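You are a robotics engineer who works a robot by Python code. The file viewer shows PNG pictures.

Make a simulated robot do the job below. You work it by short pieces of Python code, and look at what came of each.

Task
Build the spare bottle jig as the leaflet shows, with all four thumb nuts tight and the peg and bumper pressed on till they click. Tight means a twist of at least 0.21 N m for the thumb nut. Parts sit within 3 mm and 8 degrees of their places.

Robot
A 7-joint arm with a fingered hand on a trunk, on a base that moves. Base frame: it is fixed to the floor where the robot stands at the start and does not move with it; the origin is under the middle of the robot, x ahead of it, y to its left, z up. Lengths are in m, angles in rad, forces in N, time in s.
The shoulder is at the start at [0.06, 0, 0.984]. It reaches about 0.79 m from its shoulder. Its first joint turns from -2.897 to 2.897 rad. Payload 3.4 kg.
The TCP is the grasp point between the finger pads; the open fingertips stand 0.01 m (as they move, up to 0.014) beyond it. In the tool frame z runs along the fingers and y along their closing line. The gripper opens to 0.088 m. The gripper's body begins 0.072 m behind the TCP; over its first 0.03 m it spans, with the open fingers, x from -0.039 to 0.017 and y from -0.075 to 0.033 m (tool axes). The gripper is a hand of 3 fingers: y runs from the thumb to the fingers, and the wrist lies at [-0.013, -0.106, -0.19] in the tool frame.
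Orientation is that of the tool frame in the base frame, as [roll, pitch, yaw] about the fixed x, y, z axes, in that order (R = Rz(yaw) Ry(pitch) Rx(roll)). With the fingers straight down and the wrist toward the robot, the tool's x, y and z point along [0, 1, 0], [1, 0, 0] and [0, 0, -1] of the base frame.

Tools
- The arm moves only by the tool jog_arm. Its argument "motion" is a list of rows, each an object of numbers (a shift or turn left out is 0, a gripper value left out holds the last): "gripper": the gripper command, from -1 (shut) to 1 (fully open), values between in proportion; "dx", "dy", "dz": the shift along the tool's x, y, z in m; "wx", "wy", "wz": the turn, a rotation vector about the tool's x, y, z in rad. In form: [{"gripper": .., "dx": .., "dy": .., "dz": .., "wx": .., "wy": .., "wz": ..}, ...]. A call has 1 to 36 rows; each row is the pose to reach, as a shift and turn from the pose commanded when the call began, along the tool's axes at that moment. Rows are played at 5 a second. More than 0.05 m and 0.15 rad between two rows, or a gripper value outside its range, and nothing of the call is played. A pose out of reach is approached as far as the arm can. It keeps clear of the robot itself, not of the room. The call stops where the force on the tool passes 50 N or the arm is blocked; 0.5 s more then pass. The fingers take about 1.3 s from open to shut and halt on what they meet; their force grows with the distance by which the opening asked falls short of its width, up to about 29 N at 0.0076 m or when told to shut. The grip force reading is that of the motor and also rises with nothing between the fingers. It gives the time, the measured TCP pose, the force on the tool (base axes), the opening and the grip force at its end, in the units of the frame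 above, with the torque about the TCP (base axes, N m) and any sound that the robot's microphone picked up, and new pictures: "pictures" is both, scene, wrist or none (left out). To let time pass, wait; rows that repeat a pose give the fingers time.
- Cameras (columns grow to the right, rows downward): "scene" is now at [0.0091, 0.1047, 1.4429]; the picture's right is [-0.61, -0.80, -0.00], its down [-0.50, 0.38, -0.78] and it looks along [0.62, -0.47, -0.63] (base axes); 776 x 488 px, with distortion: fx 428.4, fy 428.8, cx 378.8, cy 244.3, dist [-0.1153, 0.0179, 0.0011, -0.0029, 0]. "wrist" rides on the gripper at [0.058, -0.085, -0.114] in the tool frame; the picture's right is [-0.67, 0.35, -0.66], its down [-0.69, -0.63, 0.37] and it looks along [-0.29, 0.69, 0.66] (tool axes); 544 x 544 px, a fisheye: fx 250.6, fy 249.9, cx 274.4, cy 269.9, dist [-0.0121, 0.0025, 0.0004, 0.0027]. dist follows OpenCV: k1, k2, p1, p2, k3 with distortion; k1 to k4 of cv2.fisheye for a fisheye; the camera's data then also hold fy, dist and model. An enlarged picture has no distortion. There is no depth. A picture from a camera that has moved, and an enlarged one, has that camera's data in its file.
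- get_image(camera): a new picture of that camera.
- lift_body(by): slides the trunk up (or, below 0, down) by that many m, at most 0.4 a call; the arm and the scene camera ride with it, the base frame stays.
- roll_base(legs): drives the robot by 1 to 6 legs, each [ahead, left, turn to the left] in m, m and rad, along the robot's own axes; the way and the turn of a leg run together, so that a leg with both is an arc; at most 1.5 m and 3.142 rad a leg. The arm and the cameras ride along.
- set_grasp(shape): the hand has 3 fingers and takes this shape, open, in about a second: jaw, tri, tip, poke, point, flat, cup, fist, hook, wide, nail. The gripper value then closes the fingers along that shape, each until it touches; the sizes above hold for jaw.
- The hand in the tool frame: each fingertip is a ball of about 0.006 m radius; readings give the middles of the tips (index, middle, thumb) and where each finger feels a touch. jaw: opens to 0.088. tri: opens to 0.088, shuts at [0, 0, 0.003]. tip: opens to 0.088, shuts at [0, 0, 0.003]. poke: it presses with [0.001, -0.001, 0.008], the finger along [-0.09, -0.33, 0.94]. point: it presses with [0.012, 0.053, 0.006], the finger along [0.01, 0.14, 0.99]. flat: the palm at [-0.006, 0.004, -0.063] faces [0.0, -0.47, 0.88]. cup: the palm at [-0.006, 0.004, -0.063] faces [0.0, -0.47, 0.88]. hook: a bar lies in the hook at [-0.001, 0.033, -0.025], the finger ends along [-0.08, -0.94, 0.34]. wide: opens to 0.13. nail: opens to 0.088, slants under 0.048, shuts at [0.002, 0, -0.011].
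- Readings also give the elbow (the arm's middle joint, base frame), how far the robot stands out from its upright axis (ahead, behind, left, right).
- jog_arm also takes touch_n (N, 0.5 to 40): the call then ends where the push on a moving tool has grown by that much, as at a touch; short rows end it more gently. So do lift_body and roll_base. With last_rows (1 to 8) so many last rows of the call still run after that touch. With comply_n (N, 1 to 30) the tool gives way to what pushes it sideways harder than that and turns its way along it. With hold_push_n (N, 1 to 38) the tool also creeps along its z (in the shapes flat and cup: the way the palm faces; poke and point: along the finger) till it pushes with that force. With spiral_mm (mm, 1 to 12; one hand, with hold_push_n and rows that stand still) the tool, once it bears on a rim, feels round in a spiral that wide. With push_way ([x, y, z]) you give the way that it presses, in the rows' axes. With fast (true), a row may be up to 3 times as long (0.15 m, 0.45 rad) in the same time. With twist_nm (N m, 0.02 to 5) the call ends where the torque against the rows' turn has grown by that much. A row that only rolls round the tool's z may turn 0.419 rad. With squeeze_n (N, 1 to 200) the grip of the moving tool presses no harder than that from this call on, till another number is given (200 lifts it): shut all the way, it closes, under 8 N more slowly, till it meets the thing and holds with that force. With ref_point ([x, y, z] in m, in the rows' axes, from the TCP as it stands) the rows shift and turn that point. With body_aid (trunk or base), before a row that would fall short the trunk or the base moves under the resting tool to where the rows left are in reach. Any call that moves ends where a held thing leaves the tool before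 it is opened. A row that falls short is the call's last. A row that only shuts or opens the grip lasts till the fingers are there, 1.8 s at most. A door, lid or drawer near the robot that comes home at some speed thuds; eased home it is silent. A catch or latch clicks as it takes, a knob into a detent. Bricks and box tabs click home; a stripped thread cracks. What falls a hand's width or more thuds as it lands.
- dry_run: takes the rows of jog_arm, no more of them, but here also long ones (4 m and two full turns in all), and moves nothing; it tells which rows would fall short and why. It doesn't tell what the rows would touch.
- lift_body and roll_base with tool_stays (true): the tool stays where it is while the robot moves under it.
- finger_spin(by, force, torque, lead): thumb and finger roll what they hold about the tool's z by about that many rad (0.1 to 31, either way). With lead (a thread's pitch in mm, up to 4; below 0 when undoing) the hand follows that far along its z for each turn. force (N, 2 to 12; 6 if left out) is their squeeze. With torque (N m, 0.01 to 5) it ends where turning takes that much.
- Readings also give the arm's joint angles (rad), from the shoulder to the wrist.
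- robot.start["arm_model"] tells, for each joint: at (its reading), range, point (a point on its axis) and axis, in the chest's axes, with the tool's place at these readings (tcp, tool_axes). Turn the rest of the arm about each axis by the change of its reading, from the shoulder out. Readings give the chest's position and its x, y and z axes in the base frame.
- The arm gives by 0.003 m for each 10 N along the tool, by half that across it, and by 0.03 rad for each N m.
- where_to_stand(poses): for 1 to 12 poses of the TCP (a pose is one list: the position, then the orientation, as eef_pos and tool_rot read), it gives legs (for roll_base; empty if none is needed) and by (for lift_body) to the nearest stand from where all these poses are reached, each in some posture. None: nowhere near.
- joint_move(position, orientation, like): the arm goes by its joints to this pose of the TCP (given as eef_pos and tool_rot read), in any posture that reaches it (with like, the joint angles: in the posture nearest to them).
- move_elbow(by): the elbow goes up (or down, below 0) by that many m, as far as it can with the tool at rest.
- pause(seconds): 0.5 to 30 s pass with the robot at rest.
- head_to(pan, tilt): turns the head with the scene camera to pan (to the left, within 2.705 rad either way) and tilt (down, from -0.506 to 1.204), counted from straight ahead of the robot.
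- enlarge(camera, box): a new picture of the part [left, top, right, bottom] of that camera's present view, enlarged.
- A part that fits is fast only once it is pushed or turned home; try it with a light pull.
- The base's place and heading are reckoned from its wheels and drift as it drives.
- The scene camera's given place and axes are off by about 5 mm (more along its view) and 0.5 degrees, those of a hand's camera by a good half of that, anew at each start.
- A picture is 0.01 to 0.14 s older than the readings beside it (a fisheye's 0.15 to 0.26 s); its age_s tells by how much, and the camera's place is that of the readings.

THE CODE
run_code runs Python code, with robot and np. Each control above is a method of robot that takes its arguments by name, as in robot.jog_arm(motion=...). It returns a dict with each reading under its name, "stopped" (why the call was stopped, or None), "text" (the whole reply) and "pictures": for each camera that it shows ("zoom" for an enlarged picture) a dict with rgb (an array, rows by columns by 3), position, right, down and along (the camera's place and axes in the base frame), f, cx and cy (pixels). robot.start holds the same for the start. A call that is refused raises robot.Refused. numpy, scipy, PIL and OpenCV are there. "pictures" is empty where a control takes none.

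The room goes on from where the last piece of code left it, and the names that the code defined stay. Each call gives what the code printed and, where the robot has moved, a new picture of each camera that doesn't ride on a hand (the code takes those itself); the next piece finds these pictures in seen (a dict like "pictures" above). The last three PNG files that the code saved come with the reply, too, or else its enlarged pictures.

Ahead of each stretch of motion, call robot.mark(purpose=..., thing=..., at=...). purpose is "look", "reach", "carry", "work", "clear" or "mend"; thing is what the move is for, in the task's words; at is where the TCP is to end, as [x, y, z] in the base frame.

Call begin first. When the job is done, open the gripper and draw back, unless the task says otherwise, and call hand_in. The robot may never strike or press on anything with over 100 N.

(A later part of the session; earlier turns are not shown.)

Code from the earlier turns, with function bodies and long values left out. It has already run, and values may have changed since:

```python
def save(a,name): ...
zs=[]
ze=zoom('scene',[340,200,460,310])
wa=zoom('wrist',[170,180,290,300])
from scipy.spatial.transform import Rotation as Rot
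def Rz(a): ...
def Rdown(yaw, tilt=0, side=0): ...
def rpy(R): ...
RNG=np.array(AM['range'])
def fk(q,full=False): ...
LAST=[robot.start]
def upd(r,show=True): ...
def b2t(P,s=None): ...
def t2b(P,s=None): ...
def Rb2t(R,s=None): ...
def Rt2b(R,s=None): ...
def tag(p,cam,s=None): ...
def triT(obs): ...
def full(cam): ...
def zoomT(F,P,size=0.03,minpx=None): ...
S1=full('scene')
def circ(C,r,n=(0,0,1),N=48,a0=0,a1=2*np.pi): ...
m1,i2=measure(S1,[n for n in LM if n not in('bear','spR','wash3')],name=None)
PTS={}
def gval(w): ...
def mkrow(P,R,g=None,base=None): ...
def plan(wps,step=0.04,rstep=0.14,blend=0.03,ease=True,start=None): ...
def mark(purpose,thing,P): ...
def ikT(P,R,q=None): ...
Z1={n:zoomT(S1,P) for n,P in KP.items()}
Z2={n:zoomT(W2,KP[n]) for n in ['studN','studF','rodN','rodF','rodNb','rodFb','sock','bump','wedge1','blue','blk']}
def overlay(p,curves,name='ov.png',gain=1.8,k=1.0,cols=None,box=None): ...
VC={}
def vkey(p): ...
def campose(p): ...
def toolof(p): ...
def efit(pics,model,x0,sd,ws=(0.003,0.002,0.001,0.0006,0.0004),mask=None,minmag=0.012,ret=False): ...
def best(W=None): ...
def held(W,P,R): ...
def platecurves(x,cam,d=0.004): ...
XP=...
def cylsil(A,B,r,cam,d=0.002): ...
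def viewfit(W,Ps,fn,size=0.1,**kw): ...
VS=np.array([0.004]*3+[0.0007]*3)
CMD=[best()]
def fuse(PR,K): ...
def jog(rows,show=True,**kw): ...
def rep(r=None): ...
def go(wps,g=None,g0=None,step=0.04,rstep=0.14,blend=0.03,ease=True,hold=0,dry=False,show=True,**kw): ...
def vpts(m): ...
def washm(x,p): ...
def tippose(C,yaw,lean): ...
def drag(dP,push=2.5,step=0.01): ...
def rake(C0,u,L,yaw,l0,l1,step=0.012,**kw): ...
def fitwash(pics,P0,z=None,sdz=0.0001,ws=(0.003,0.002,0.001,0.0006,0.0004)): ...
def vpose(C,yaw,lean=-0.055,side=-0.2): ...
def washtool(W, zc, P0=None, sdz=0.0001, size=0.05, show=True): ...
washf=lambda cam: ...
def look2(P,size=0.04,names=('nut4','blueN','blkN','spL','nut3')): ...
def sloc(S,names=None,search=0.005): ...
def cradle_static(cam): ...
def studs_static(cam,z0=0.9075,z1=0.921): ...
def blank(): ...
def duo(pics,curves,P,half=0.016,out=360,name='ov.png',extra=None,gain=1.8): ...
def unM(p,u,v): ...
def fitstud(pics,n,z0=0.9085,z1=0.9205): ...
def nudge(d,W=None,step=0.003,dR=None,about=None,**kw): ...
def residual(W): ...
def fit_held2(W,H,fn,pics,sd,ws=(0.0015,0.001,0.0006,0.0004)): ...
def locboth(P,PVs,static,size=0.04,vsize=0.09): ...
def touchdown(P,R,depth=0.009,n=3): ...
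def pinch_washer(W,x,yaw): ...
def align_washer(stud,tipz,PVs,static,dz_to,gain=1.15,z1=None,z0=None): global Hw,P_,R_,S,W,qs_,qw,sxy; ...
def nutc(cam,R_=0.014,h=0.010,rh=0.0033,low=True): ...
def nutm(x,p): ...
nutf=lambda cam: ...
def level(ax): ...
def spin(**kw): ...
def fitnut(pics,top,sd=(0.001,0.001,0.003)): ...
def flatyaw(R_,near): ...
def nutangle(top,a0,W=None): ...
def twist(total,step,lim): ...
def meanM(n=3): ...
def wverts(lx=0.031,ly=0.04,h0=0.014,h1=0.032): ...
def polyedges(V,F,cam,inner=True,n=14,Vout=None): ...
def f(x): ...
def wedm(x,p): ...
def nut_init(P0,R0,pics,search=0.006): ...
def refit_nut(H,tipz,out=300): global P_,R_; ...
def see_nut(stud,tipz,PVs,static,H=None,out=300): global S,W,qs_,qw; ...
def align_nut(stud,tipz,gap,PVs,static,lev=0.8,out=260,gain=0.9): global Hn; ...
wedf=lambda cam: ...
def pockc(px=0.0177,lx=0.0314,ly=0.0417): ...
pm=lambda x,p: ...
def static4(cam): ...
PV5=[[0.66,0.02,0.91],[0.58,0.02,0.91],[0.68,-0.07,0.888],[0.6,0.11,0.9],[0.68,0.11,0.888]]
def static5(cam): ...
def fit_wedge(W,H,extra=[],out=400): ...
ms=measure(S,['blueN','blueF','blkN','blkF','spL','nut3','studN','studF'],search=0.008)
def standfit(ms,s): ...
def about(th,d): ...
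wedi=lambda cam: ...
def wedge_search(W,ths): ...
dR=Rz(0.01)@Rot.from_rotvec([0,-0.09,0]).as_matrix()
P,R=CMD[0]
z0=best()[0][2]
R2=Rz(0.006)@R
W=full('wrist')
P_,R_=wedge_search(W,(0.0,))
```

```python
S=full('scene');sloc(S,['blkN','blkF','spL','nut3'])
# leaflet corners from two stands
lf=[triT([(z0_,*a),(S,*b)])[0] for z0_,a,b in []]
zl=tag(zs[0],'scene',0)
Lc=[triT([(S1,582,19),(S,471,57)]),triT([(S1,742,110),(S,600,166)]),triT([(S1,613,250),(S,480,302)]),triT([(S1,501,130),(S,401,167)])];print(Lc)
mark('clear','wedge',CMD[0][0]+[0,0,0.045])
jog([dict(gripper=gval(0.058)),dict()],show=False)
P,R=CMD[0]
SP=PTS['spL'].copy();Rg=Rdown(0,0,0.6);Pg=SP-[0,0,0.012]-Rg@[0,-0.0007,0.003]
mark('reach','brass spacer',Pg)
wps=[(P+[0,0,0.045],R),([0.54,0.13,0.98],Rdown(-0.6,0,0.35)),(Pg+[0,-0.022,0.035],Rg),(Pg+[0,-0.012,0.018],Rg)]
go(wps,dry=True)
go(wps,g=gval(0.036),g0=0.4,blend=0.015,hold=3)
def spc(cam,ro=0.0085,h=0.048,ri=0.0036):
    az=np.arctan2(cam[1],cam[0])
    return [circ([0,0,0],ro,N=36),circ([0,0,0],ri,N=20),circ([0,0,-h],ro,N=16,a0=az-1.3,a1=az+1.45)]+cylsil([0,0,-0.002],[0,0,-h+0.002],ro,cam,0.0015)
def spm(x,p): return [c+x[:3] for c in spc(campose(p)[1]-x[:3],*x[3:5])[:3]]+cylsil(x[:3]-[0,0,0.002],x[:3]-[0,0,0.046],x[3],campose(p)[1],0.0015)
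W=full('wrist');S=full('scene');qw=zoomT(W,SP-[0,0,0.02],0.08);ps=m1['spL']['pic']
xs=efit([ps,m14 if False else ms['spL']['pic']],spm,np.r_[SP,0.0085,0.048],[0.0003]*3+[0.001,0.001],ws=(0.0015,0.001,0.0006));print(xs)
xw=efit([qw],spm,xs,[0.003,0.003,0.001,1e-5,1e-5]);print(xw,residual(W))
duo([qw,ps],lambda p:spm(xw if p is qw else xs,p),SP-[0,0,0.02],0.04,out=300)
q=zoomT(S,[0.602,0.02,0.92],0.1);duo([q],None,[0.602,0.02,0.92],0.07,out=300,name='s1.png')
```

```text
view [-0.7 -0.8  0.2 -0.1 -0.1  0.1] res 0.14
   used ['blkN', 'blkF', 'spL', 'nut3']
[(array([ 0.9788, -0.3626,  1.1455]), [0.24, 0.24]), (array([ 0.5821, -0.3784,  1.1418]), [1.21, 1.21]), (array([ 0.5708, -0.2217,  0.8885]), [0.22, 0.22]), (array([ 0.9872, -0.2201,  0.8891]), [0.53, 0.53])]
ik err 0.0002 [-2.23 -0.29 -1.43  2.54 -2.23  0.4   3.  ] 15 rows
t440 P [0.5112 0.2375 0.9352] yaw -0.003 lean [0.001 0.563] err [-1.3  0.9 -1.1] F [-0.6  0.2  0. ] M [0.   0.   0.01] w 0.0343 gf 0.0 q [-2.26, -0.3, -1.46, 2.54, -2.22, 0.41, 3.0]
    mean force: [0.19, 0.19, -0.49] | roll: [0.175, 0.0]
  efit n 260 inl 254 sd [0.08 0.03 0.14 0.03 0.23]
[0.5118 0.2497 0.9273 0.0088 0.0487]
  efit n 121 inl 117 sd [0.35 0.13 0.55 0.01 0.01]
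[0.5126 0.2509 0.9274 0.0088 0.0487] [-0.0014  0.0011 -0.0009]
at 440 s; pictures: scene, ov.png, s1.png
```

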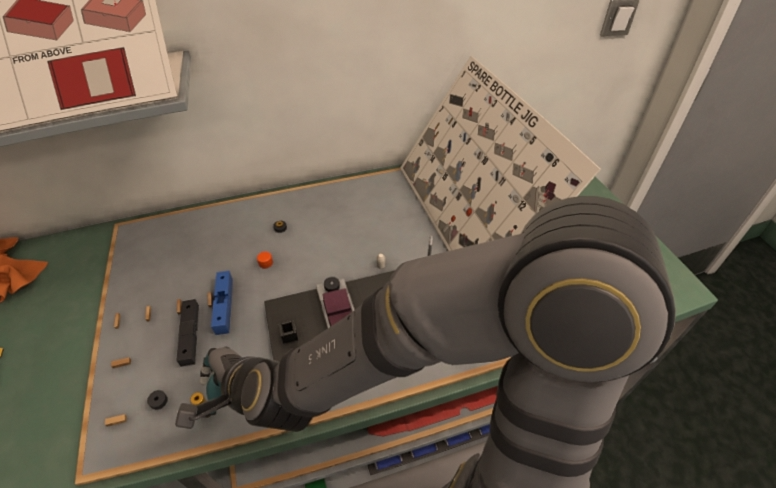

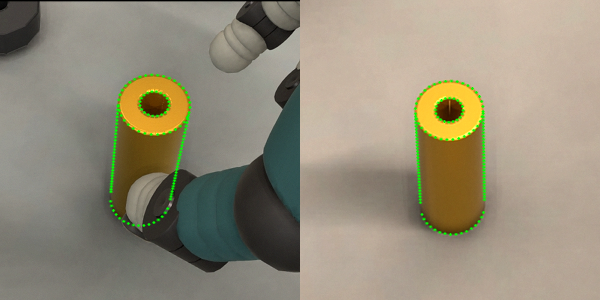

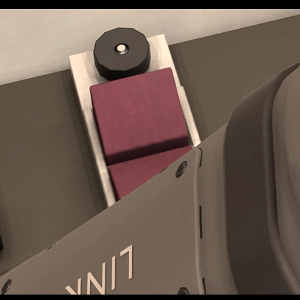

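```python
def dryrun(wps,start=None):
    poses=plan(wps,0.05,0.2,0.015,False,start=CMD[0]);k=max(1,int(np.ceil(len(poses)/34)));poses=poses[::-1][::k][::-1]
    t=robot.dry_run(motion=[mkrow(P,R,base=CMD[0]) for P,R in poses])['text'];print('dry:',t.split('fingertips at')[0][:600])
def simq(wps,q=None,every=4):
    poses=plan(wps,0.03,0.1,0.015,False,start=CMD[0]);q=LAST[0]['joint angles'] if q is None else q
    for i,(P,R) in enumerate(poses):
        q,e=ikT(P,R,q)
        if i%every==0 or i==len(poses)-1 or e>0.001: print(' ',P.round(3),q.round(2),round(e,4))
    return q
SPD=(0.0088,0.048)
Rg=Rdown(-0.2,0,0.6);Pg=xw[:3]-[0,0,0.012]-Rg@[0,-0.0007,0.003]
Rq=Rdown(0,0,0.6);Pq=PTS['rodF']+[0,0,0.048+0.008-0.012]-Rq@[0,-0.0007,0.003]
wps=[(Pg,Rg),(Pg+[0.005,-0.003,0.05],Rg),([0.60,0.13,1.03],Rdown(-0.6,0,0.6)),([0.65,-0.04,1.06],Rdown(-0.35,0,0.6)),(Pq+[0,0,0.01],Rq),(Pq-[0,0,0.12],Rq)]
simq(wps);dryrun(wps);blank()
```

```text
[0.513 0.243 0.927] [-2.49 -0.32 -1.61  2.52 -2.11  0.55  3.  ] 0.0002
  [0.539 0.217 0.984] [-2.08 -0.42 -1.16  2.46 -1.66  0.71  2.64] 0.0
  [0.6   0.126 1.03 ] [-1.83 -0.61 -1.06  2.38 -1.53  0.93  2.43] 0.0
  [0.634 0.014 1.051] [-1.53 -1.01 -1.1   2.33 -1.48  0.83  1.73] 0.0001
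  [ 0.649 -0.103  1.058] [-1.48 -1.38 -1.17  2.02 -1.18  0.98  0.8 ] 0.0001
  [ 0.647 -0.152  0.985] [-1.44 -1.47 -1.39  1.91 -1.03  0.94  0.34] 0.0
  [ 0.647 -0.152  0.926] [-1.42 -1.47 -1.56  1.95 -1.03  0.78  0.25] 0.0
dry: every row is in reach
at 440 s; pictures: scene, n.png
```

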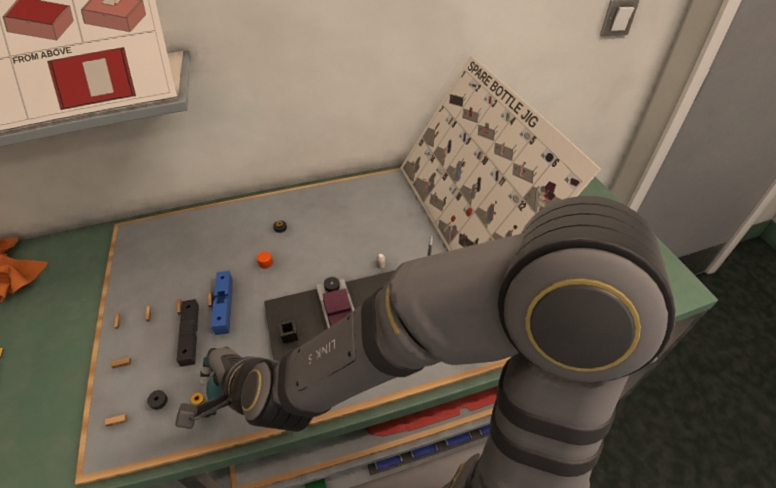

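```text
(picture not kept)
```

```python
def endq(wps,q=None,start=None):
    poses=plan(wps,0.03,0.1,0.015,False,start=start or CMD[0]);q=LAST[0]['joint angles'] if q is None else q;we=0;mg=9
    for i,(P,R) in enumerate(poses):
        q,e=ikT(P,R,q);we=max(we,e)
        if i>6: mg=min(mg,np.minimum(q-RNG[:,0],RNG[:,1]-q).min())
    return q,we,mg,len(poses)
for mids in ([([0.60,0.17,1.0],Rdown(-0.8,0,0.6)),([0.70,0.02,1.06],Rdown(-0.8,0,0.6))],
             [([0.68,0.24,1.0],Rdown(-0.4,0,0.6)),([0.74,0.02,1.06],Rdown(-0.3,0,0.6))],
             [([0.56,0.15,1.0],Rdown(-1.2,0,0.6)),([0.66,0.0,1.06],Rdown(-1.2,0,0.6))],
             [([0.70,0.26,0.99],Rdown(-0.3,0,0.6)),([0.72,0.1,1.04],Rdown(0,0,0.6))]):
    w=[(Pg,Rg),(Pg+[0.005,-0.003,0.04],Rg)]+mids+[(Pq+[0,0,0.01],Rq)]
    q,we,mg,n=endq(w);print(q.round(2),round(we,4),round(mg,2),n)
```

```text
[-1.5  -1.45 -1.19  1.81 -1.02  1.12  0.42] 0.0002 0.01 24
[-1.46 -1.34 -1.26  1.81 -0.89  1.03  0.35] 0.0002 0.11 24
[-1.51 -1.46 -1.19  1.81 -1.03  1.12  0.43] 0.0002 0.0 32
[-1.46 -1.33 -1.27  1.81 -0.88  1.03  0.35] 0.0002 0.04 24
at 440 s; pictures: none, as the robot has not moved
```

```python
def fkq(q):
    r=LAST[0];C=np.array(r['chest axes']).T;p,R,pts,_=fk(np.array(q),True)
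    return b2t(C@p+r['chest position']),Rb2t(C@R),b2t(pts@C.T+r['chest position'])
def jpath(qa,qb):
    T=np.array([fkq(qa+(qb-qa)*t)[0] for t in np.linspace(0,1,21)]);return T
qn=np.array(LAST[0]['joint angles']);P,R=CMD[0]
Pl=P+[0.02,-0.01,0.09];ql,e=ikT(Pl,Rdown(-0.15,0,0.6),qn);print(ql.round(2),e)
for yw in (0.0,0.4,0.8):
  for seed in ([-0.6,0.1,0,2.3,1,0.5,-1.2],[-0.6,0.1,0,2.3,0.9,-0.4,-0.2],[-0.9,0.1,-0.2,2.4,-2,0.4,2.5]):
    Rg=Rdown(yw,0,0.6);Pg=xw[:3]-[0,0,0.012]-Rg@[0,-0.0007,0.003];Pp=Pg-0.1*Rg[:,2]
    qb,e=ikT(Pp,Rg,seed);T=jpath(ql,qb)
    w=[(Pg,Rg),(Pg+[0.005,-0.003,0.05],Rg),([0.62,0.05,1.06],Rdown(yw*0.6+0.1,0,0.6)),(Pq+[0,0,0.01],Rq)]
    q,we,mg,n=endq(w,qb,(Pp,Rg))
    print(yw,qb.round(2),round(e,4),'path min',T.min(0).round(2),'max',T.max(0).round(2),'| end',q.round(2),round(we,4),round(mg,2))
```

```text
[-1.77 -0.44 -0.87  2.4  -1.39  0.57  2.25] 0.00013554711143549218
0.0 [-0.26 -0.37  0.32  2.57  1.08  0.15 -0.19] 0.0006 path min [0.47 0.19 1.  ] max [0.53 0.23 1.03] | end [-0.27  0.33 -1.04  1.81  1.21  1.27 -0.99] 0.0004 0.1
0.0 [-0.33 -0.36  0.26  2.57  0.99  0.13 -0.11] 0.0006 path min [0.47 0.19 1.  ] max [0.53 0.23 1.03] | end [-0.31  0.35 -1.09  1.81  1.23  1.29 -1.  ] 0.0003 0.1
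0.0 [-1.14 -0.4  -0.47  2.57 -1.15  0.17  1.9 ] 0.0006 path min [0.51 0.19 1.  ] max [0.53 0.23 1.03] | end [-1.48 -1.4  -1.22  1.81 -0.96  1.08  0.39] 0.0004 0.06
0.4 [-0.46 -0.13 -0.09  2.37  1.25  0.51 -0.85] 0.0 path min [0.48 0.18 0.98] max [0.54 0.23 1.03] | end [ 0.09  0.22 -0.61  1.81  1.08  1.16 -0.93] 0.0001 0.24
0.4 [-1.45 -0.25 -1.02  2.37  0.95  0.35 -0.64] 0.0001 path min [0.48 0.2  0.97] max [0.54 0.23 1.03] | end [-1.52 -0.39 -1.98  1.81  0.56  0.89 -0.64] 0.0002 0.24
0.4 [-0.89 -0.14 -0.51  2.37 -1.96 -0.46  2.34] 0.0 path min [0.53 0.2  1.  ] max [0.56 0.23 1.04] | end [-0.26  0.32 -1.03  1.81 -1.94 -1.26  2.16] 0.0001 0.24
0.8 [-0.42  0.16 -0.14  2.05  1.12  0.9  -1.03] 0.0001 path min [0.5  0.15 0.97] max [0.55 0.23 1.03] | end [ 0.09  0.22 -0.6   1.81  1.07  1.16 -0.93] 0.0001 0.44
0.8 [-0.75  0.17 -0.49  2.05  1.17  0.94 -1.05] 0.0 path min [0.49 0.15 0.97] max [0.55 0.23 1.03] | end [-0.19  0.29 -0.93  1.81  1.17  1.23 -0.97] 0.0001 0.44
0.8 [-0.75  0.17 -0.49  2.05 -1.97 -0.94  2.09] 0.0 path min [0.53 0.21 1.  ] max [0.58 0.26 1.06] | end [-0.19  0.29 -0.93  1.81 -1.97 -1.23  2.17] 0.0001 0.44
at 440 s; pictures: none, as the robot has not moved
```

```python
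Rg=Rdown(0.8,0,0.6);Pg=xw[:3]-[0,0,0.012]-Rg@[0,-0.0007,0.003];Pp=Pg-0.085*Rg[:,2]
mark('mend','brass spacer',Pp)
go([(Pl,Rdown(-0.15,0,0.6))],show=False)
def jmove(P,R,like):
    r=upd(robot.joint_move(position=[float(v) for v in t2b(P)],orientation=[float(v) for v in rpy(Rt2b(R))],like=[float(v) for v in like]),False);CMD[0]=(np.array(P),R);rep(r);fuse(best(),0.3);return r
jmove(Pp,Rg,[-0.42,0.16,-0.14,2.05,1.12,0.9,-1.03])
mark('reach','brass spacer',Pg)
go([(Pg-0.018*Rg[:,2],Rg)],step=0.025,hold=3,g=gval(0.036))
W=full('wrist');qw=zoomT(W,SP-[0,0,0.02],0.08)
xw=efit([qw],spm,xs,[0.003,0.003,0.001,1e-5,1e-5]);print(xw,residual(W))
duo([qw],lambda p:spm(xw,p),SP-[0,0,0.02],0.04,out=240)
```

```text
t445 P [0.5503 0.2166 0.9891] yaw 0.804 lean [-0.407  0.39 ] err [0. 0. 0.] F [-0.6  0.5  0.2] M [0.02 0.   0.01] w 0.0343 gf 0.0 q [-0.48, 0.17, -0.18, 2.07, 1.16, 0.87, -1.07]
t446 P [0.5215 0.2438 0.9315] yaw 0.804 lean [-0.408  0.389] err [ 0.3  0.2 -1.1] F [-0.7 -0.3  1.2] M [-0.03 -0.03 -0.01] w 0.0343 gf 0.0 q [-0.44, 0.25, -0.03, 2.19, 1.38, 0.72, -1.29]
    mean force: [0.02, -0.12, -0.09] | roll: [0.349, -3.142]
  efit n 117 inl 113 sd [0.16 0.34 0.56 0.01 0.01]
[0.5121 0.2512 0.9279 0.0088 0.0487] [-0.0012  0.0004  0.0006]
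at 447 s; pictures: scene, ov.png
```

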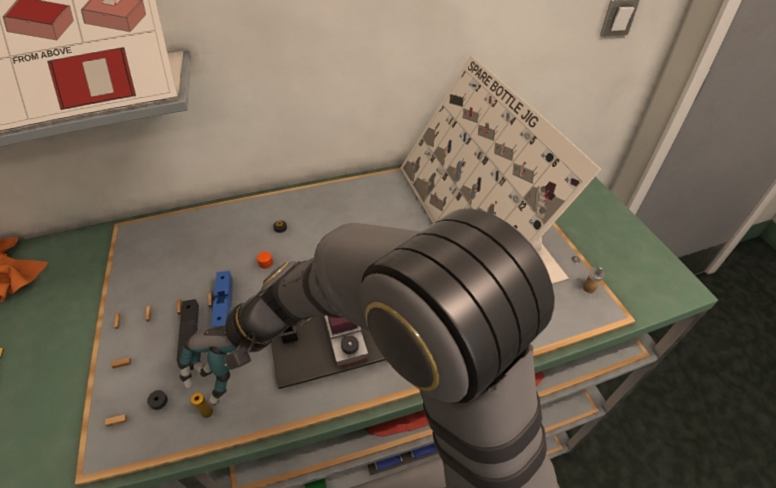

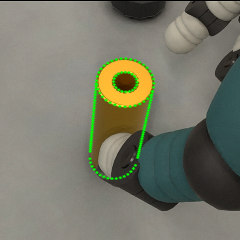

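```python
Pg=xw[:3]*[1,1,0]+[0,0,0.9273-0.012]-Rg@[0,-0.0007,0.003]-0.4*residual(W)
go([(Pg,Rg)],step=0.007,hold=1,show=False)
r=jog([dict(gripper=-1.0)]*3,squeeze_n=10)
P,R=best();Hsp=(R.T@(np.r_[xw[:2],0.9273]-P),R.T);P,R=CMD[0]
Rq=Rdown(-0.1,0,0.6);Pq=PTS['rodF']+[0,0,0.048+0.007]-Rq@Hsp[0]
mark('carry','brass spacer',Pq-[0,0,0.115])
go([(P+[0.003,-0.003,0.06],R),([0.60,0.07,1.05],Rdown(0.5,0,0.6)),(Pq+[0,0.02,0.018],Rdown(0,0,0.6)),(Pq,Rq)],step=0.035,blend=0.015,hold=3)
spf=lambda cam:spc(cam,0.0088,0.0485,0.0036)
def rodm(z0,z1): return lambda x,p:cylsil([x[0],x[1],z0],[x[0],x[1],z1],0.003,campose(p)[1],0.001)
def static6(cam):
    cs=platecurves(XP,cam)+cradle_static(cam)+[circ(PTS[n],0.002,N=16) for n in('studN','studF')]
    return cs
PV6=[[0.66,0.02,0.91],[0.55,0.02,0.91],[0.68,-0.1,0.888],[0.6,0.11,0.9],[0.53,-0.1,0.888]]
SL=['blueN','blueF','blkN','blkF','nut3','studN','studF']
W,S,qw,qs_=locboth(PTS['rodF']+[0,0,0.02],PV6,static6,size=0.09,vsize=0.12)
P_,R_,cv=fit_held2(W,Hsp,spf,[qw,qs_],[0.003]*3+[0.1,0.1,1e-4],ws=(0.003,0.002,0.001,0.0006,0.0004))
rxy=efit([qw,qs_],rodm(0.96,0.997),PTS['rodF'][:2],[0.002]*2,ws=(0.002,0.001,0.0006,0.0004));print(rxy,PTS['rodF'],'bottom',P_-0.0485*R_[:,2],residual(W))
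duo([qw,qs_],cv,PTS['rodF']+[0,0,0.02],0.045,out=420,gain=1.5,extra=lambda p:rodm(0.96,0.997)(rxy,p)+[circ(np.r_[rxy,0.9995],0.002,N=12)])
```

```text
t450 P [0.5139 0.2498 0.9168] yaw 0.804 lean [-0.407  0.39 ] err [ 0.2 -0.2 -0.4] F [0.1 0.9 0.4] M [ 0.   -0.06 -0.01] w 0.0102 gf 9.9 q [-0.45, 0.29, -0.01, 2.2, 1.45, 0.69, -1.36]
    mean force: [0.04, 0.0, 0.28] | touch: [[-0.0004, 0.0069, 0.0038], -, [-0.0003, -0.0101, 0.0026]] | roll: [0.349, -3.316]
t454 P [ 0.6441 -0.1529  1.0436] yaw -0.102 lean [0.057 0.564] err [-2.6  0.  -0.5] F [ 0.3  0.6 -0.7] M [-0.03 -0.02  0.01] w 0.01 gf 10.0 q [0.13, 0.16, -0.54, 1.92, 1.08, 1.03, -0.91]
    mean force: [0.11, -0.65, -0.85] | touch: [[0.0005, 0.0059, 0.0044], -, [-0.0009, -0.0101, 0.0018]] | roll: [2.443, -1.92]
  view [-0.5 -0.8 -0.   0.  -0.1 -0.1] res 0.11
   used ['blueN', 'blueF', 'blkN', 'blkF', 'nut3', 'studN', 'studF']
  efit n 1292 inl 764 sd [0.72 0.38 0.38 0.13 0.23 0.15]
  view corr [ 4.5 -4.8  3.7  0.9  3.5  2. ] was [0. 0. 0. 0. 0. 0.]
  efit n 243 inl 190 sd [0.15 0.07 0.16 2.71 4.04 0.1 ]
part [ 0.6423 -0.1512  1.0527] axis [ 0.0107 -0.0161  0.9998] in tool [ 0.0074 -0.0021 -0.0091]
  efit n 141 inl 136 sd [0.14 0.05]
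[ 0.646  -0.1492] [ 0.6467 -0.1501  0.9991] bottom [ 0.6418 -0.1504  1.0042] [-0.0027  0.0005 -0.0028]
at 454 s; pictures: scene, ov.png
```

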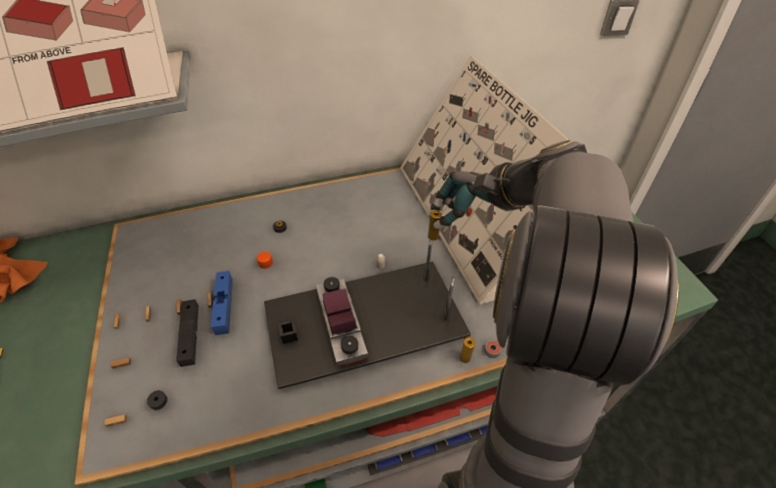

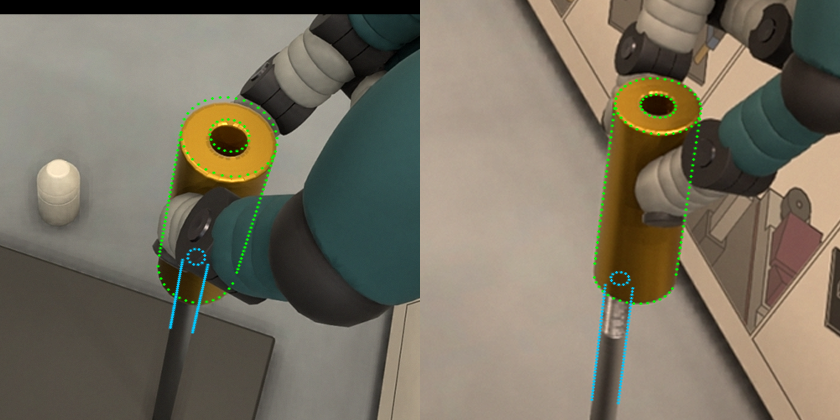

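```python
RX={}
qr={n:zoomT(S,PTS[n]-[0,0,0.055],0.13) for n in('rodN','rodF')}
for n in('rodN','rodF'):
    RX[n]=efit([Z1[n],Z1[n+'b'],Z2[n],Z2[n+'b'],qr[n],ze,wa],rodm(0.895,0.98),PTS[n][:2],[0.002]*2,ws=(0.002,0.001,0.0006,0.0004));print(n,RX[n],PTS[n])
def rods_static(cam,z0=0.895,z1=0.995): return sum([cylsil(np.r_[RX[n],z0],np.r_[RX[n],z1],0.003,cam,0.001) for n in RX],[])
def static7(cam): return platecurves(XP,cam)+rods_static(cam)
def wloc(W,Ps,fn,size=0.12):
    VC[vkey(W)]=np.zeros(6);return viewfit(W,Ps,fn,size=size,ws=(0.003,0.002,0.001,0.0006),sd=VS*0.35)
PV7=[[0.68,-0.1,0.888],[0.6,0.11,0.9],[0.53,-0.1,0.888],[0.647,-0.15,0.96],[0.557,-0.15,0.96]]
pv,cs=wloc(W,PV7,static7)
P_,R_,cv=fit_held2(W,Hsp,spf,[qw,qs_],[0.003]*3+[0.1,0.1,1e-4],ws=(0.003,0.002,0.001,0.0006,0.0004));print('bottom',P_-0.0485*R_[:,2],residual(W))
duo([qw,qs_],cv,PTS['rodF']+[0,0,0.02],0.045,out=400,gain=1.5,extra=lambda p:rods_static(campose(p)[1],0.95))
save(np.concatenate([overlay(p,cs,None,k=0.5) for p in pv],1),'s1.png')
```

```text
efit n 1151 inl 1058 sd [0.02 0.02]
rodN [ 0.5569 -0.1495] [ 0.5568 -0.1498  0.9991]
  efit n 1112 inl 1048 sd [0.03 0.03]
rodF [ 0.6469 -0.1496] [ 0.6467 -0.1501  0.9991]
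  efit n 1679 inl 920 sd [0.44 0.25 0.27 0.07 0.14 0.09]
  view corr [-1.8  0.3  1.3  0.6  0.9  0.5] was [0. 0. 0. 0. 0. 0.]
  efit n 250 inl 233 sd [0.13 0.06 0.15 2.4  3.38 0.1 ]
part [ 0.643  -0.1513  1.0524] axis [ 0.0139 -0.0115  0.9998] in tool [ 0.006  -0.0016 -0.007 ]
bottom [ 0.6423 -0.1507  1.004 ] [-0.0025  0.0004 -0.0004]
at 454 s; pictures: ov.png, s1.png
```

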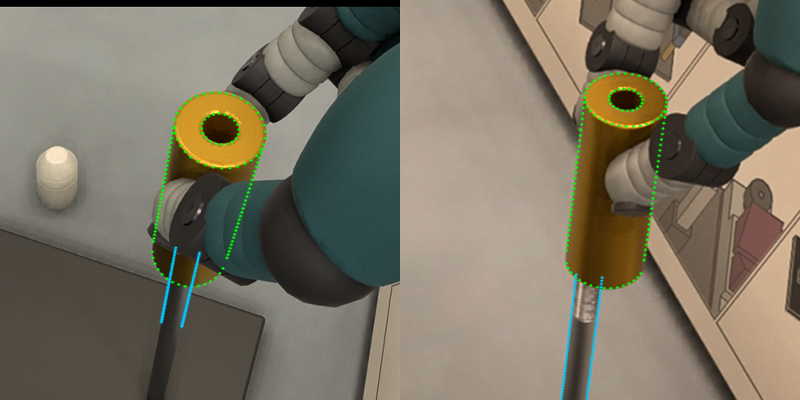

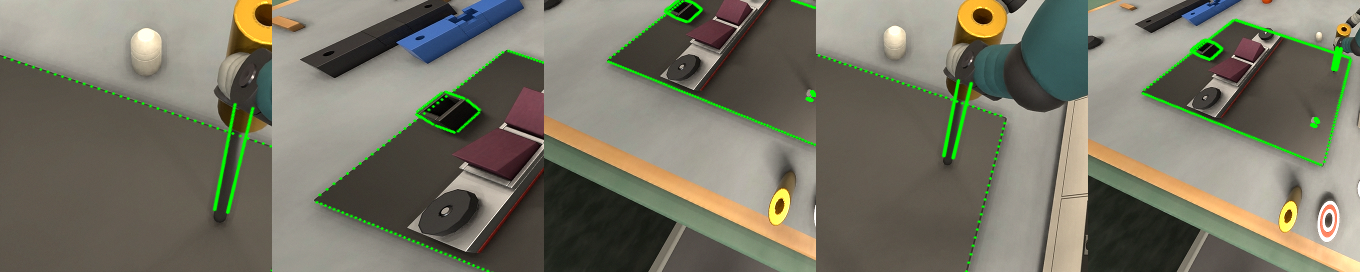

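```python
def see_sp(n):
    global W,S,qw,qs_,P_,R_,bot
    W,S,qw,qs_=look2(np.r_[RX[n],1.02],0.09);sloc(S);wloc(W,PV7,static7)
    P_,R_,cv=fit_held2(W,Hsp,spf,[qw,qs_],[0.002]*3+[0.05,0.05,1e-4],ws=(0.003,0.002,0.001,0.0006,0.0004));bot=P_-0.0485*R_[:,2];print('off',((bot[:2]-RX[n])*1000).round(1),'gap',((bot[2]-0.9993)*1000).round(1),'res',residual(W))
    duo([qw,qs_],cv,np.r_[RX[n],1.02],0.045,out=260,gain=1.5,extra=lambda p:rods_static(campose(p)[1],0.95))
def shift(d,dR=np.eye(3),c=None,hold=2,show=False,**kw):
    P,R=CMD[0];d=np.array(d,float)
    if c is not None: d=d+(dR-np.eye(3))@(toolof(W)[0]-c)
    return go([(P+d*[1,1,0.4],dR@R),(P+d,dR@R)],step=0.002,rstep=0.03,blend=0.0003,ease=False,hold=hold,show=show,**kw)
Hsp=held(W,P_,R_);bot=P_-0.0485*R_[:,2]
shift([0.0032,0.0013,-0.0028],level(R_[:,2]),bot)
see_sp('rodF')
```

```text
view [-0.5 -1.  -0.1  0.  -0.1 -0.1] res 0.12
   used ['blueN', 'blueF', 'blkN', 'blkF', 'nut3', 'studN', 'studF']
  efit n 2150 inl 1208 sd [0.4  0.23 0.26 0.06 0.13 0.07]
  view corr [ 0.7 -2.4  2.4  0.3  0.9  0.6] was [0. 0. 0. 0. 0. 0.]
  efit n 249 inl 230 sd [0.14 0.06 0.16 2.43 3.51 0.1 ]
part [ 0.6462 -0.1501  1.0504] axis [-0.0046 -0.0032  1.    ] in tool [ 0.0061 -0.0015 -0.0071]
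off [-0.5 -0.3] gap 2.6 res [-0.0014 -0.0003  0.0001]
at 455 s; pictures: scene, ov.png
```

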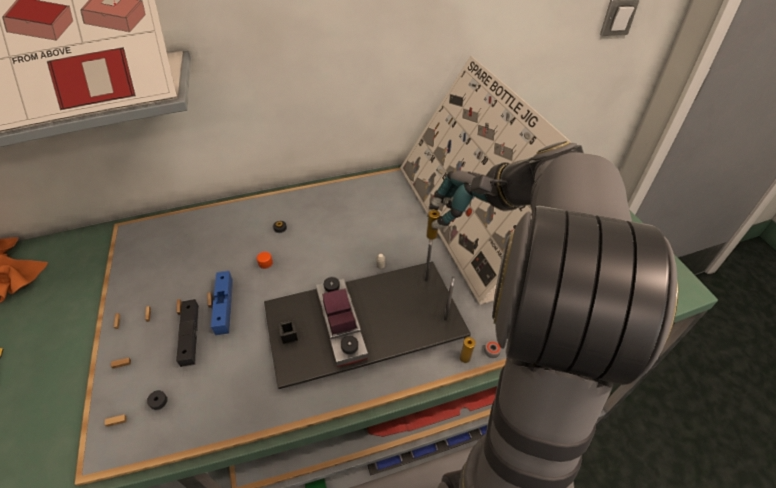

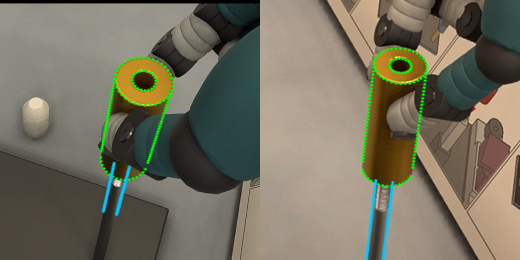

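```python
Hsp=held(W,P_,R_);P,R=CMD[0];z0=best()[0][2];d=np.array([0.0003,0.0003,0])
r=go([(P+d+[0,0,-0.001],R),(P+d+[0,0,-0.03],R)],step=0.002,blend=0.0002,ease=False,touch_n=4)
if not r['stopped']: r=go([(P+d+[0,0,-0.117],R)],step=0.005,ease=False,touch_n=5)
print('bottom',bot[2]+best()[0][2]-z0);blank()
```

```text
t456 STOP: stopped in row 5: the force on the tool changed by as much as was asked; the commanded pos P [ 0.648  -0.1506  1.0369] yaw -0.103 lean [0.069 0.552] err [0. 0. 0.] F [0.2 0.1 2.3] M [0.02 0.05 0.01] w 0.0094 gf 9.9 q [0.13, 0.17, -0.53, 1.92, 1.1, 1.0, -0.94]
    touch: [[0.0008, 0.0056, 0.0044], -, [0.0024, -0.0102, 0.0026]] | roll: [2.443, -1.92]
bottom 0.9978606005395443
at 456 s; pictures: scene, n.png
```

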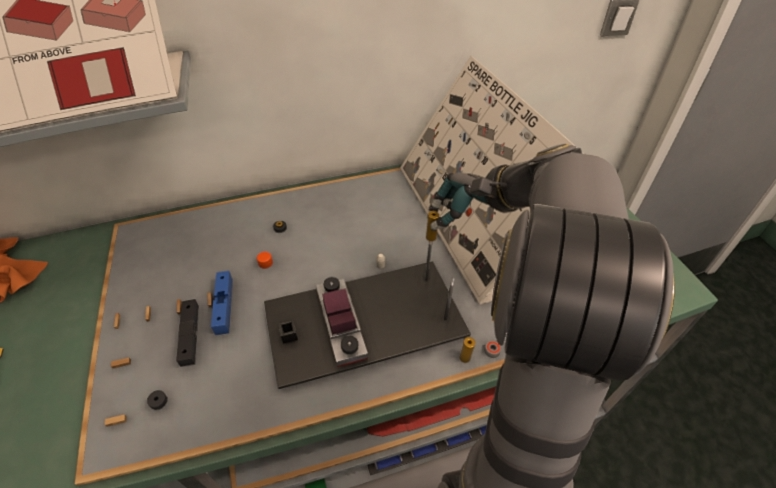

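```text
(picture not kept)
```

```python
see_sp('rodF')
```

```text
view [-0.6 -0.9  0.  -0.  -0.1 -0.1] res 0.13
   used ['blueN', 'blueF', 'blkN', 'blkF', 'nut3', 'studN', 'studF']
  efit n 2181 inl 1253 sd [0.4  0.24 0.27 0.06 0.13 0.08]
  view corr [ 0.4 -0.3  0.7  0.9  1.2  0.3] was [0. 0. 0. 0. 0. 0.]
  efit n 243 inl 220 sd [0.14 0.06 0.16 2.44 3.46 0.1 ]
part [ 0.6474 -0.1499  1.0476] axis [ 0.0489 -0.0248  0.9985] in tool [ 0.0072 -0.0009 -0.0075]
off [-1.9  1. ] gap -0.1 res [-0.0006 -0.0008  0.0002]
at 456 s; pictures: ov.png
```

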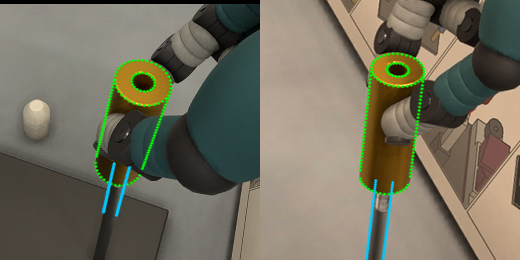

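```python
P,R=CMD[0];go([(P+[0,0,0.0028],R)],step=0.003,hold=2,show=False)
def see_sp(n,out=300):
    global W,S,qw,qs_,P_,R_,bot,rxy
    W,S,qw,qs_=look2(np.r_[RX[n],1.02],0.08);sloc(S);wloc(W,PV7,static7);q3=zoomT(W,np.r_[RX[n],0.99],0.045)
    P_,R_,cv=fit_held2(W,Hsp,spf,[qw,qs_,q3],[0.002]*3+[0.05,0.05,1e-4],ws=(0.003,0.002,0.001,0.0006,0.0004));bot=P_-0.0485*R_[:,2]
    rxy=efit([q3,qs_],rodm(0.95,0.983),RX[n],[0.001]*2,ws=(0.001,0.0006,0.0004))
    print('rod',((rxy-RX[n])*1000).round(2),'off',((bot[:2]-rxy)*1000).round(2),'gap',((bot[2]-0.9993)*1000).round(1),'res',residual(W))
    duo([q3,qs_],cv,np.r_[RX[n],0.998],0.02,out=out,gain=2,extra=lambda p:rodm(0.95,0.997)(rxy,p))
see_sp('rodF',420)
```

```text
view [-0.6 -0.8  0.   0.  -0.1 -0.2] res 0.11
   used ['blueN', 'blueF', 'blkN', 'blkF', 'nut3', 'studN', 'studF']
  efit n 2199 inl 1352 sd [0.39 0.23 0.26 0.06 0.12 0.07]
  view corr [0.9 0.3 2.4 0.8 0.8 0.6] was [0. 0. 0. 0. 0. 0.]
  efit n 352 inl 308 sd [0.13 0.05 0.16 2.15 3.24 0.1 ]
part [ 0.6471 -0.1503  1.0479] axis [ 0.0055 -0.0074  1.    ] in tool [ 0.0063 -0.0016 -0.0072]
  efit n 132 inl 132 sd [0.14 0.05]
rod [ 0.29 -0.1 ] off [-0.39 -0.25] gap 0.1 res [-0.0003 -0.0006 -0.0008]
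at 457 s; pictures: scene, ov.png
```

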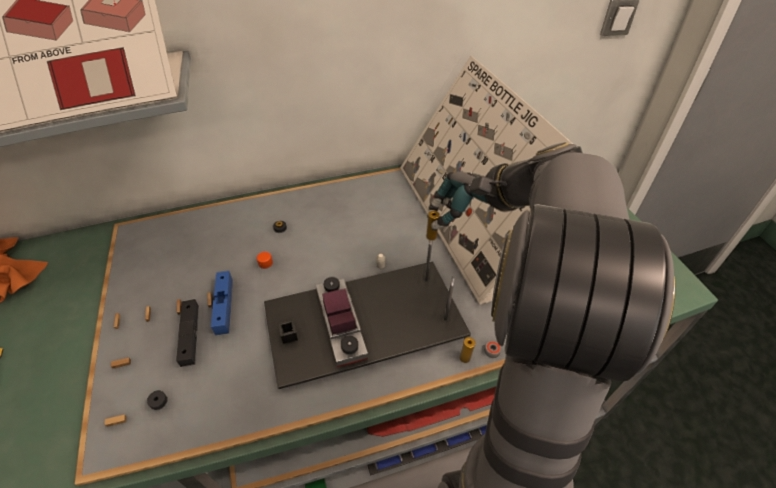

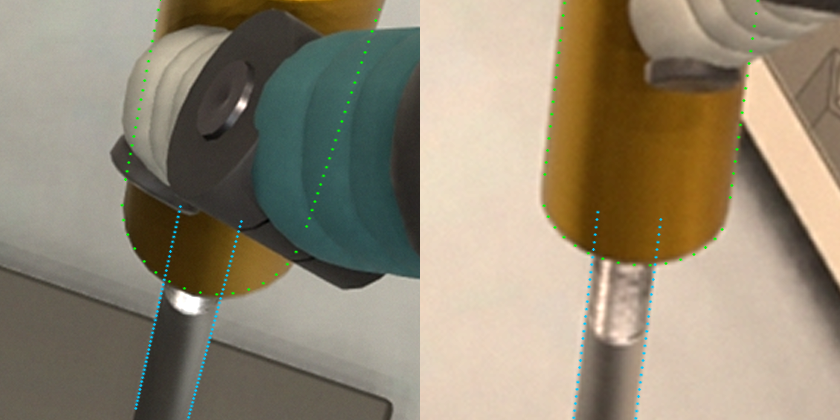

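```python
Hsp=held(W,P_,R_);P,R=CMD[0];z0=best()[0][2];d=np.array([0.0006,0.0005,0])
jog([dict(gripper=-1.0,dz=-0.001*R[2,2]**0,)],squeeze_n=20,show=False) if False else None
r=go([(P+d+[0,0,0.0012],R),(P+d+[0,0,-0.012],R)],step=0.001,blend=0.0001,ease=False,touch_n=2.5,squeeze_n=20,g=-1)
print('dz',best()[0][2]-z0);see_sp('rodF',300)
```

```text
t459 STOP: stopped in row 8: the force on the tool changed by as much as was asked; the commanded pos P [ 0.6488 -0.1512  1.0382] yaw -0.103 lean [0.069 0.552] err [0. 0. 0.] F [ 0.1 -0.7  0. ] M [ 0.   -0.02  0.06] w 0.0073 gf 20.2 q [0.13, 0.17, -0.53, 1.92, 1.1, 1.0, -0.94]
    touch: [[0.001, 0.0069, 0.0048], -, [0.0016, -0.0099, 0.0019]] | roll: [2.443, -1.92]
dz 0.0004030065889581991
  view [-0.5 -0.9  0.1  0.  -0.1 -0.2] res 0.11
   used ['blueN', 'blueF', 'blkN', 'blkF', 'nut3', 'studN', 'studF']
  efit n 2189 inl 1351 sd [0.37 0.23 0.26 0.06 0.12 0.07]
  view corr [ 1.5 -0.9  1.6  0.7  0.6  0.8] was [0. 0. 0. 0. 0. 0.]
  efit n 336 inl 302 sd [0.13 0.05 0.16 2.18 3.09 0.1 ]
part [ 0.6476 -0.1505  1.0477] axis [-0.0111  0.0071  0.9999] in tool [ 0.007  -0.0014 -0.0074]
  efit n 130 inl 130 sd [0.13 0.05]
rod [ 0.1  -0.13] off [ 1.13 -1.04] gap -0.1 res [-0.0007 -0.0007 -0.0004]
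at 459 s; pictures: scene, ov.png
```

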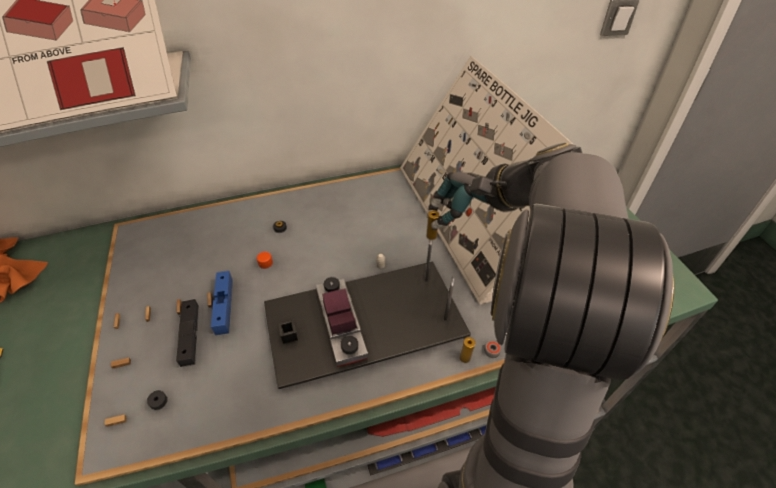

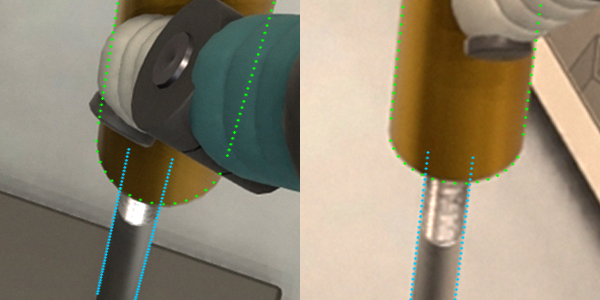

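```python
Hsp=held(W,P_,R_);P,R=CMD[0];z0=best()[0][2]
r=jog([mkrow(P+np.array([-0.0017,0.0016,0])*t+[0,0,-0.0004*t],R,base=CMD[0]) for t in (0.2,0.4,0.6,0.8,1,1)])
print('dz',best()[0][2]-z0);see_sp('rodF',300)
```

```text
t461 P [ 0.6473 -0.1498  1.0376] yaw -0.103 lean [0.069 0.552] err [ 0.2  0.1 -0.7] F [ 0.1 -0.1 -0.4] M [0.03 0.01 0.  ] w 0.0073 gf 19.7 q [0.13, 0.16, -0.53, 1.93, 1.1, 1.0, -0.94]
    touch: [[0.0011, 0.0068, 0.0038], -, [0.0006, -0.0097, 0.0021]] | roll: [2.443, -1.92]
dz -0.001146397767299856
  view [-0.7 -0.9 -0.   0.1 -0.1 -0.2] res 0.12
   used ['blueN', 'blueF', 'blkN', 'blkF', 'nut3', 'studN', 'studF']
  efit n 2148 inl 1238 sd [0.43 0.23 0.27 0.06 0.13 0.07]
  view corr [-0.5 -0.1  1.4  0.7  1.2  0.2] was [0. 0. 0. 0. 0. 0.]
  efit n 351 inl 331 sd [0.12 0.05 0.14 1.97 2.56 0.1 ]
part [ 0.6467 -0.1483  1.0469] axis [-0.004   0.0086  1.    ] in tool [ 0.0067 -0.0011 -0.007 ]
  efit n 131 inl 130 sd [0.14 0.05]
rod [ 0.13 -0.13] off [-0.09  1.04] gap -0.9 res [-0.0002 -0.0001 -0.0001]
at 461 s; pictures: scene, ov.png
```

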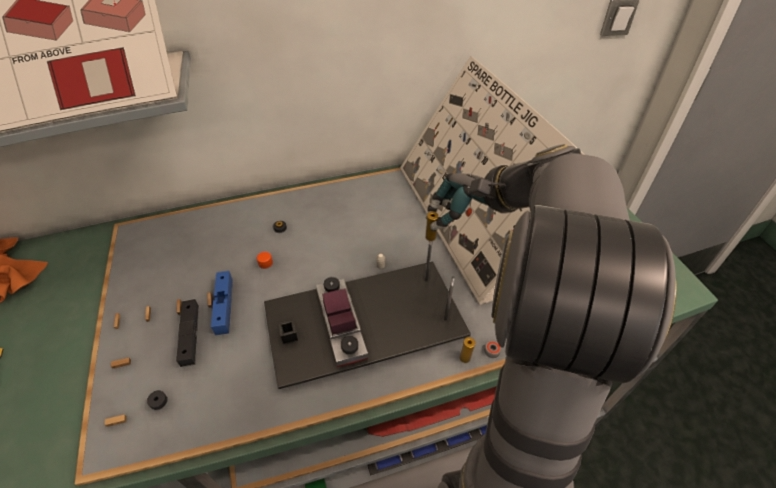

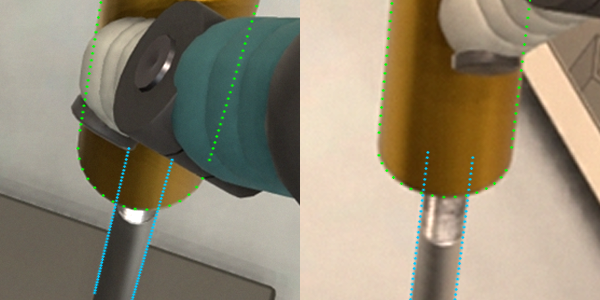

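```python
Hsp=held(W,P_,R_);P,R=CMD[0];z0=best()[0][2];d=np.array([0,-0.0009,0])
r=go([(P+d+[0,0,-0.0008],R),(P+d+[0,0,-0.028],R)],step=0.0015,blend=0.0001,ease=False,touch_n=4,squeeze_n=12)
if not r['stopped']: r=go([(P+d+[0,0,-0.114],R)],step=0.005,ease=False,touch_n=5)
print('bottom',bot[2]+best()[0][2]-z0);blank()
```

```text
t464 STOP: stopped in row 13: the force on the tool changed by as much as was asked; the commanded po P [ 0.6482 -0.1506  1.0233] yaw -0.103 lean [0.069 0.552] err [0. 0. 0.] F [0.7 0.1 1.8] M [ 0.01 -0.04 -0.02] w 0.0083 gf 12.4 q [0.14, 0.19, -0.52, 1.96, 1.14, 0.98, -1.0]
    touch: [[0.0013, 0.0069, 0.0037], -, [0.0017, -0.0103, 0.0017]] | roll: [2.443, -1.92]
bottom 0.9838407917044869
at 464 s; pictures: scene, n.png
```

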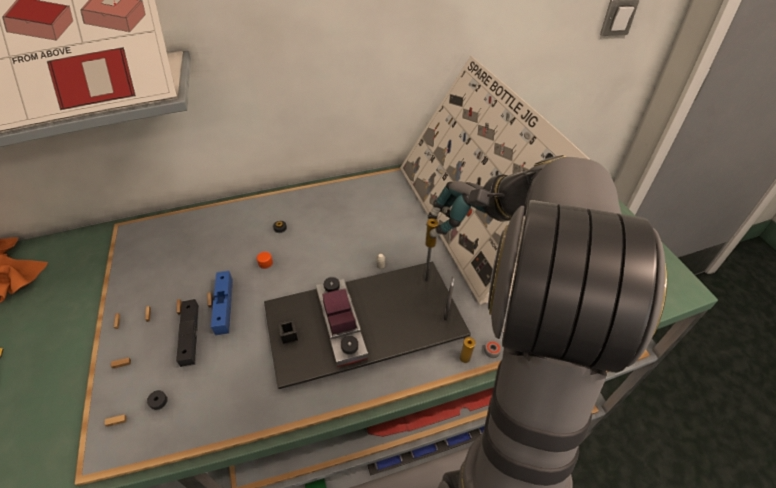

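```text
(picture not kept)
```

```python
def see_sp(n,out=300,zc=None):
    global W,S,qw,qs_,P_,R_,bot,rxy
    Pt,Rt=best();zb=(Pt+Rt@Hsp[0])[2]-0.0485
    W,S,qw,qs_=look2(np.r_[RX[n],zb+0.02],0.08);sloc(S);wloc(W,PV7,static7);q3=zoomT(W,np.r_[RX[n],zb-0.008],0.045)
    P_,R_,cv=fit_held2(W,Hsp,spf,[qw,qs_,q3],[0.002]*3+[0.05,0.05,1e-4],ws=(0.003,0.002,0.001,0.0006,0.0004));bot=P_-0.0485*R_[:,2]
    z1=min(0.983,zb-0.012);rxy=efit([q3,qs_],rodm(z1-0.033,z1),RX[n],[0.001]*2,ws=(0.001,0.0006,0.0004))
    print('rod',((rxy-RX[n])*1000).round(2),'off',((bot[:2]-rxy)*1000).round(2),'gap',((bot[2]-0.9993)*1000).round(1),'res',residual(W))
    if out: duo([q3,qs_],cv,np.r_[RX[n],zb],0.02,out=out,gain=2,extra=lambda p:rodm(z1-0.033,z1)(rxy,p))
    else: blank()
see_sp('rodF',0)
```

```text
view [-0.6 -0.9 -0.   0.  -0.1 -0.2] res 0.13
   used ['blueN', 'blueF', 'blkN', 'blkF', 'nut3', 'studN', 'studF']
  efit n 2134 inl 1215 sd [0.35 0.22 0.25 0.06 0.11 0.07]
  view corr [-0.7  0.4  0.7  1.6  0.3  1.2] was [0. 0. 0. 0. 0. 0.]
  efit n 345 inl 322 sd [0.12 0.05 0.15 1.98 2.62 0.1 ]
part [ 0.6469 -0.1494  1.0316] axis [0.0144 0.002  0.9999] in tool [ 0.0069 -0.0007 -0.0068]
  efit n 130 inl 128 sd [0.14 0.05]
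rod [ 0.27 -0.11] off [-0.96  0.21] gap -16.2 res [-0.0011 -0.0007 -0.0004]
at 464 s; pictures: n.png
```

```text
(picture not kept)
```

```python
import inspect
see_sp('rodF')
```

```text
  view [-0.6 -0.8 -0.   0.  -0.1 -0.2] res 0.12
   used ['blueN', 'blueF', 'blkN', 'blkF', 'nut3', 'studN', 'studF']
  efit n 2122 inl 1213 sd [0.35 0.22 0.25 0.06 0.11 0.07]
  view corr [-0.6  0.4  0.7  1.6  0.3  1.2] was [0. 0. 0. 0. 0. 0.]
  efit n 347 inl 314 sd [0.12 0.05 0.15 1.96 2.62 0.1 ]
part [ 0.6467 -0.1495  1.0318] axis [0.013  0.0022 0.9999] in tool [ 0.007  -0.001  -0.0071]
  efit n 132 inl 131 sd [0.14 0.05]
rod [ 0.06 -0.14] off [-0.92  0.19] gap -16.0 res [-0.0011 -0.0007 -0.0004]
at 464 s; pictures: ov.png
```

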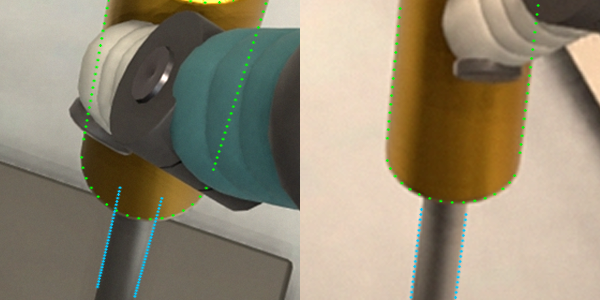

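```python
P,R=CMD[0]
mark('carry','brass spacer',P+[0.001,0,-0.093])
r=go([(P+[0.0012,-0.0002,0.0008],R),(P+[0.0012,-0.0002,-0.012],R)],step=0.002,blend=0.0003,ease=False,touch_n=3)
see_sp('rodF')
```

```text
t465 STOP: stopped in row 5: the force on the tool changed by as much as was asked; the commanded pos P [ 0.6479 -0.1512  1.0218] yaw -0.103 lean [0.069 0.552] err [0. 0. 0.] F [ 0.  -0.1 -1.4] M [-0.01  0.01  0.04] w 0.009 gf 12.0 q [0.14, 0.2, -0.52, 1.95, 1.14, 0.98, -1.0]
    touch: [[0.0015, 0.0048, 0.0029], -, [0.0008, -0.0103, 0.0032]] | roll: [2.443, -1.92]
  view [-0.5 -1.  -0.1  0.  -0.1 -0.2] res 0.12
   used ['blueN', 'blueF', 'blkN', 'blkF', 'nut3', 'studN', 'studF']
  efit n 2142 inl 1262 sd [0.37 0.24 0.27 0.06 0.12 0.07]
  view corr [ 2.8 -0.5  2.9  1.5  0.8 -0. ] was [0. 0. 0. 0. 0. 0.]
  efit n 359 inl 310 sd [0.14 0.05 0.18 2.14 3.19 0.1 ]
part [ 0.6451 -0.15    1.03  ] axis [-0.0301 -0.0132  0.9995] in tool [ 0.0066 -0.0032 -0.0079]
  efit n 132 inl 130 sd [0.14 0.05]
rod [ 0.23 -0.13] off [-0.54  0.39] gap -17.8 res [-0.0006 -0.0001 -0.0015]
at 465 s; pictures: scene, ov.png
```

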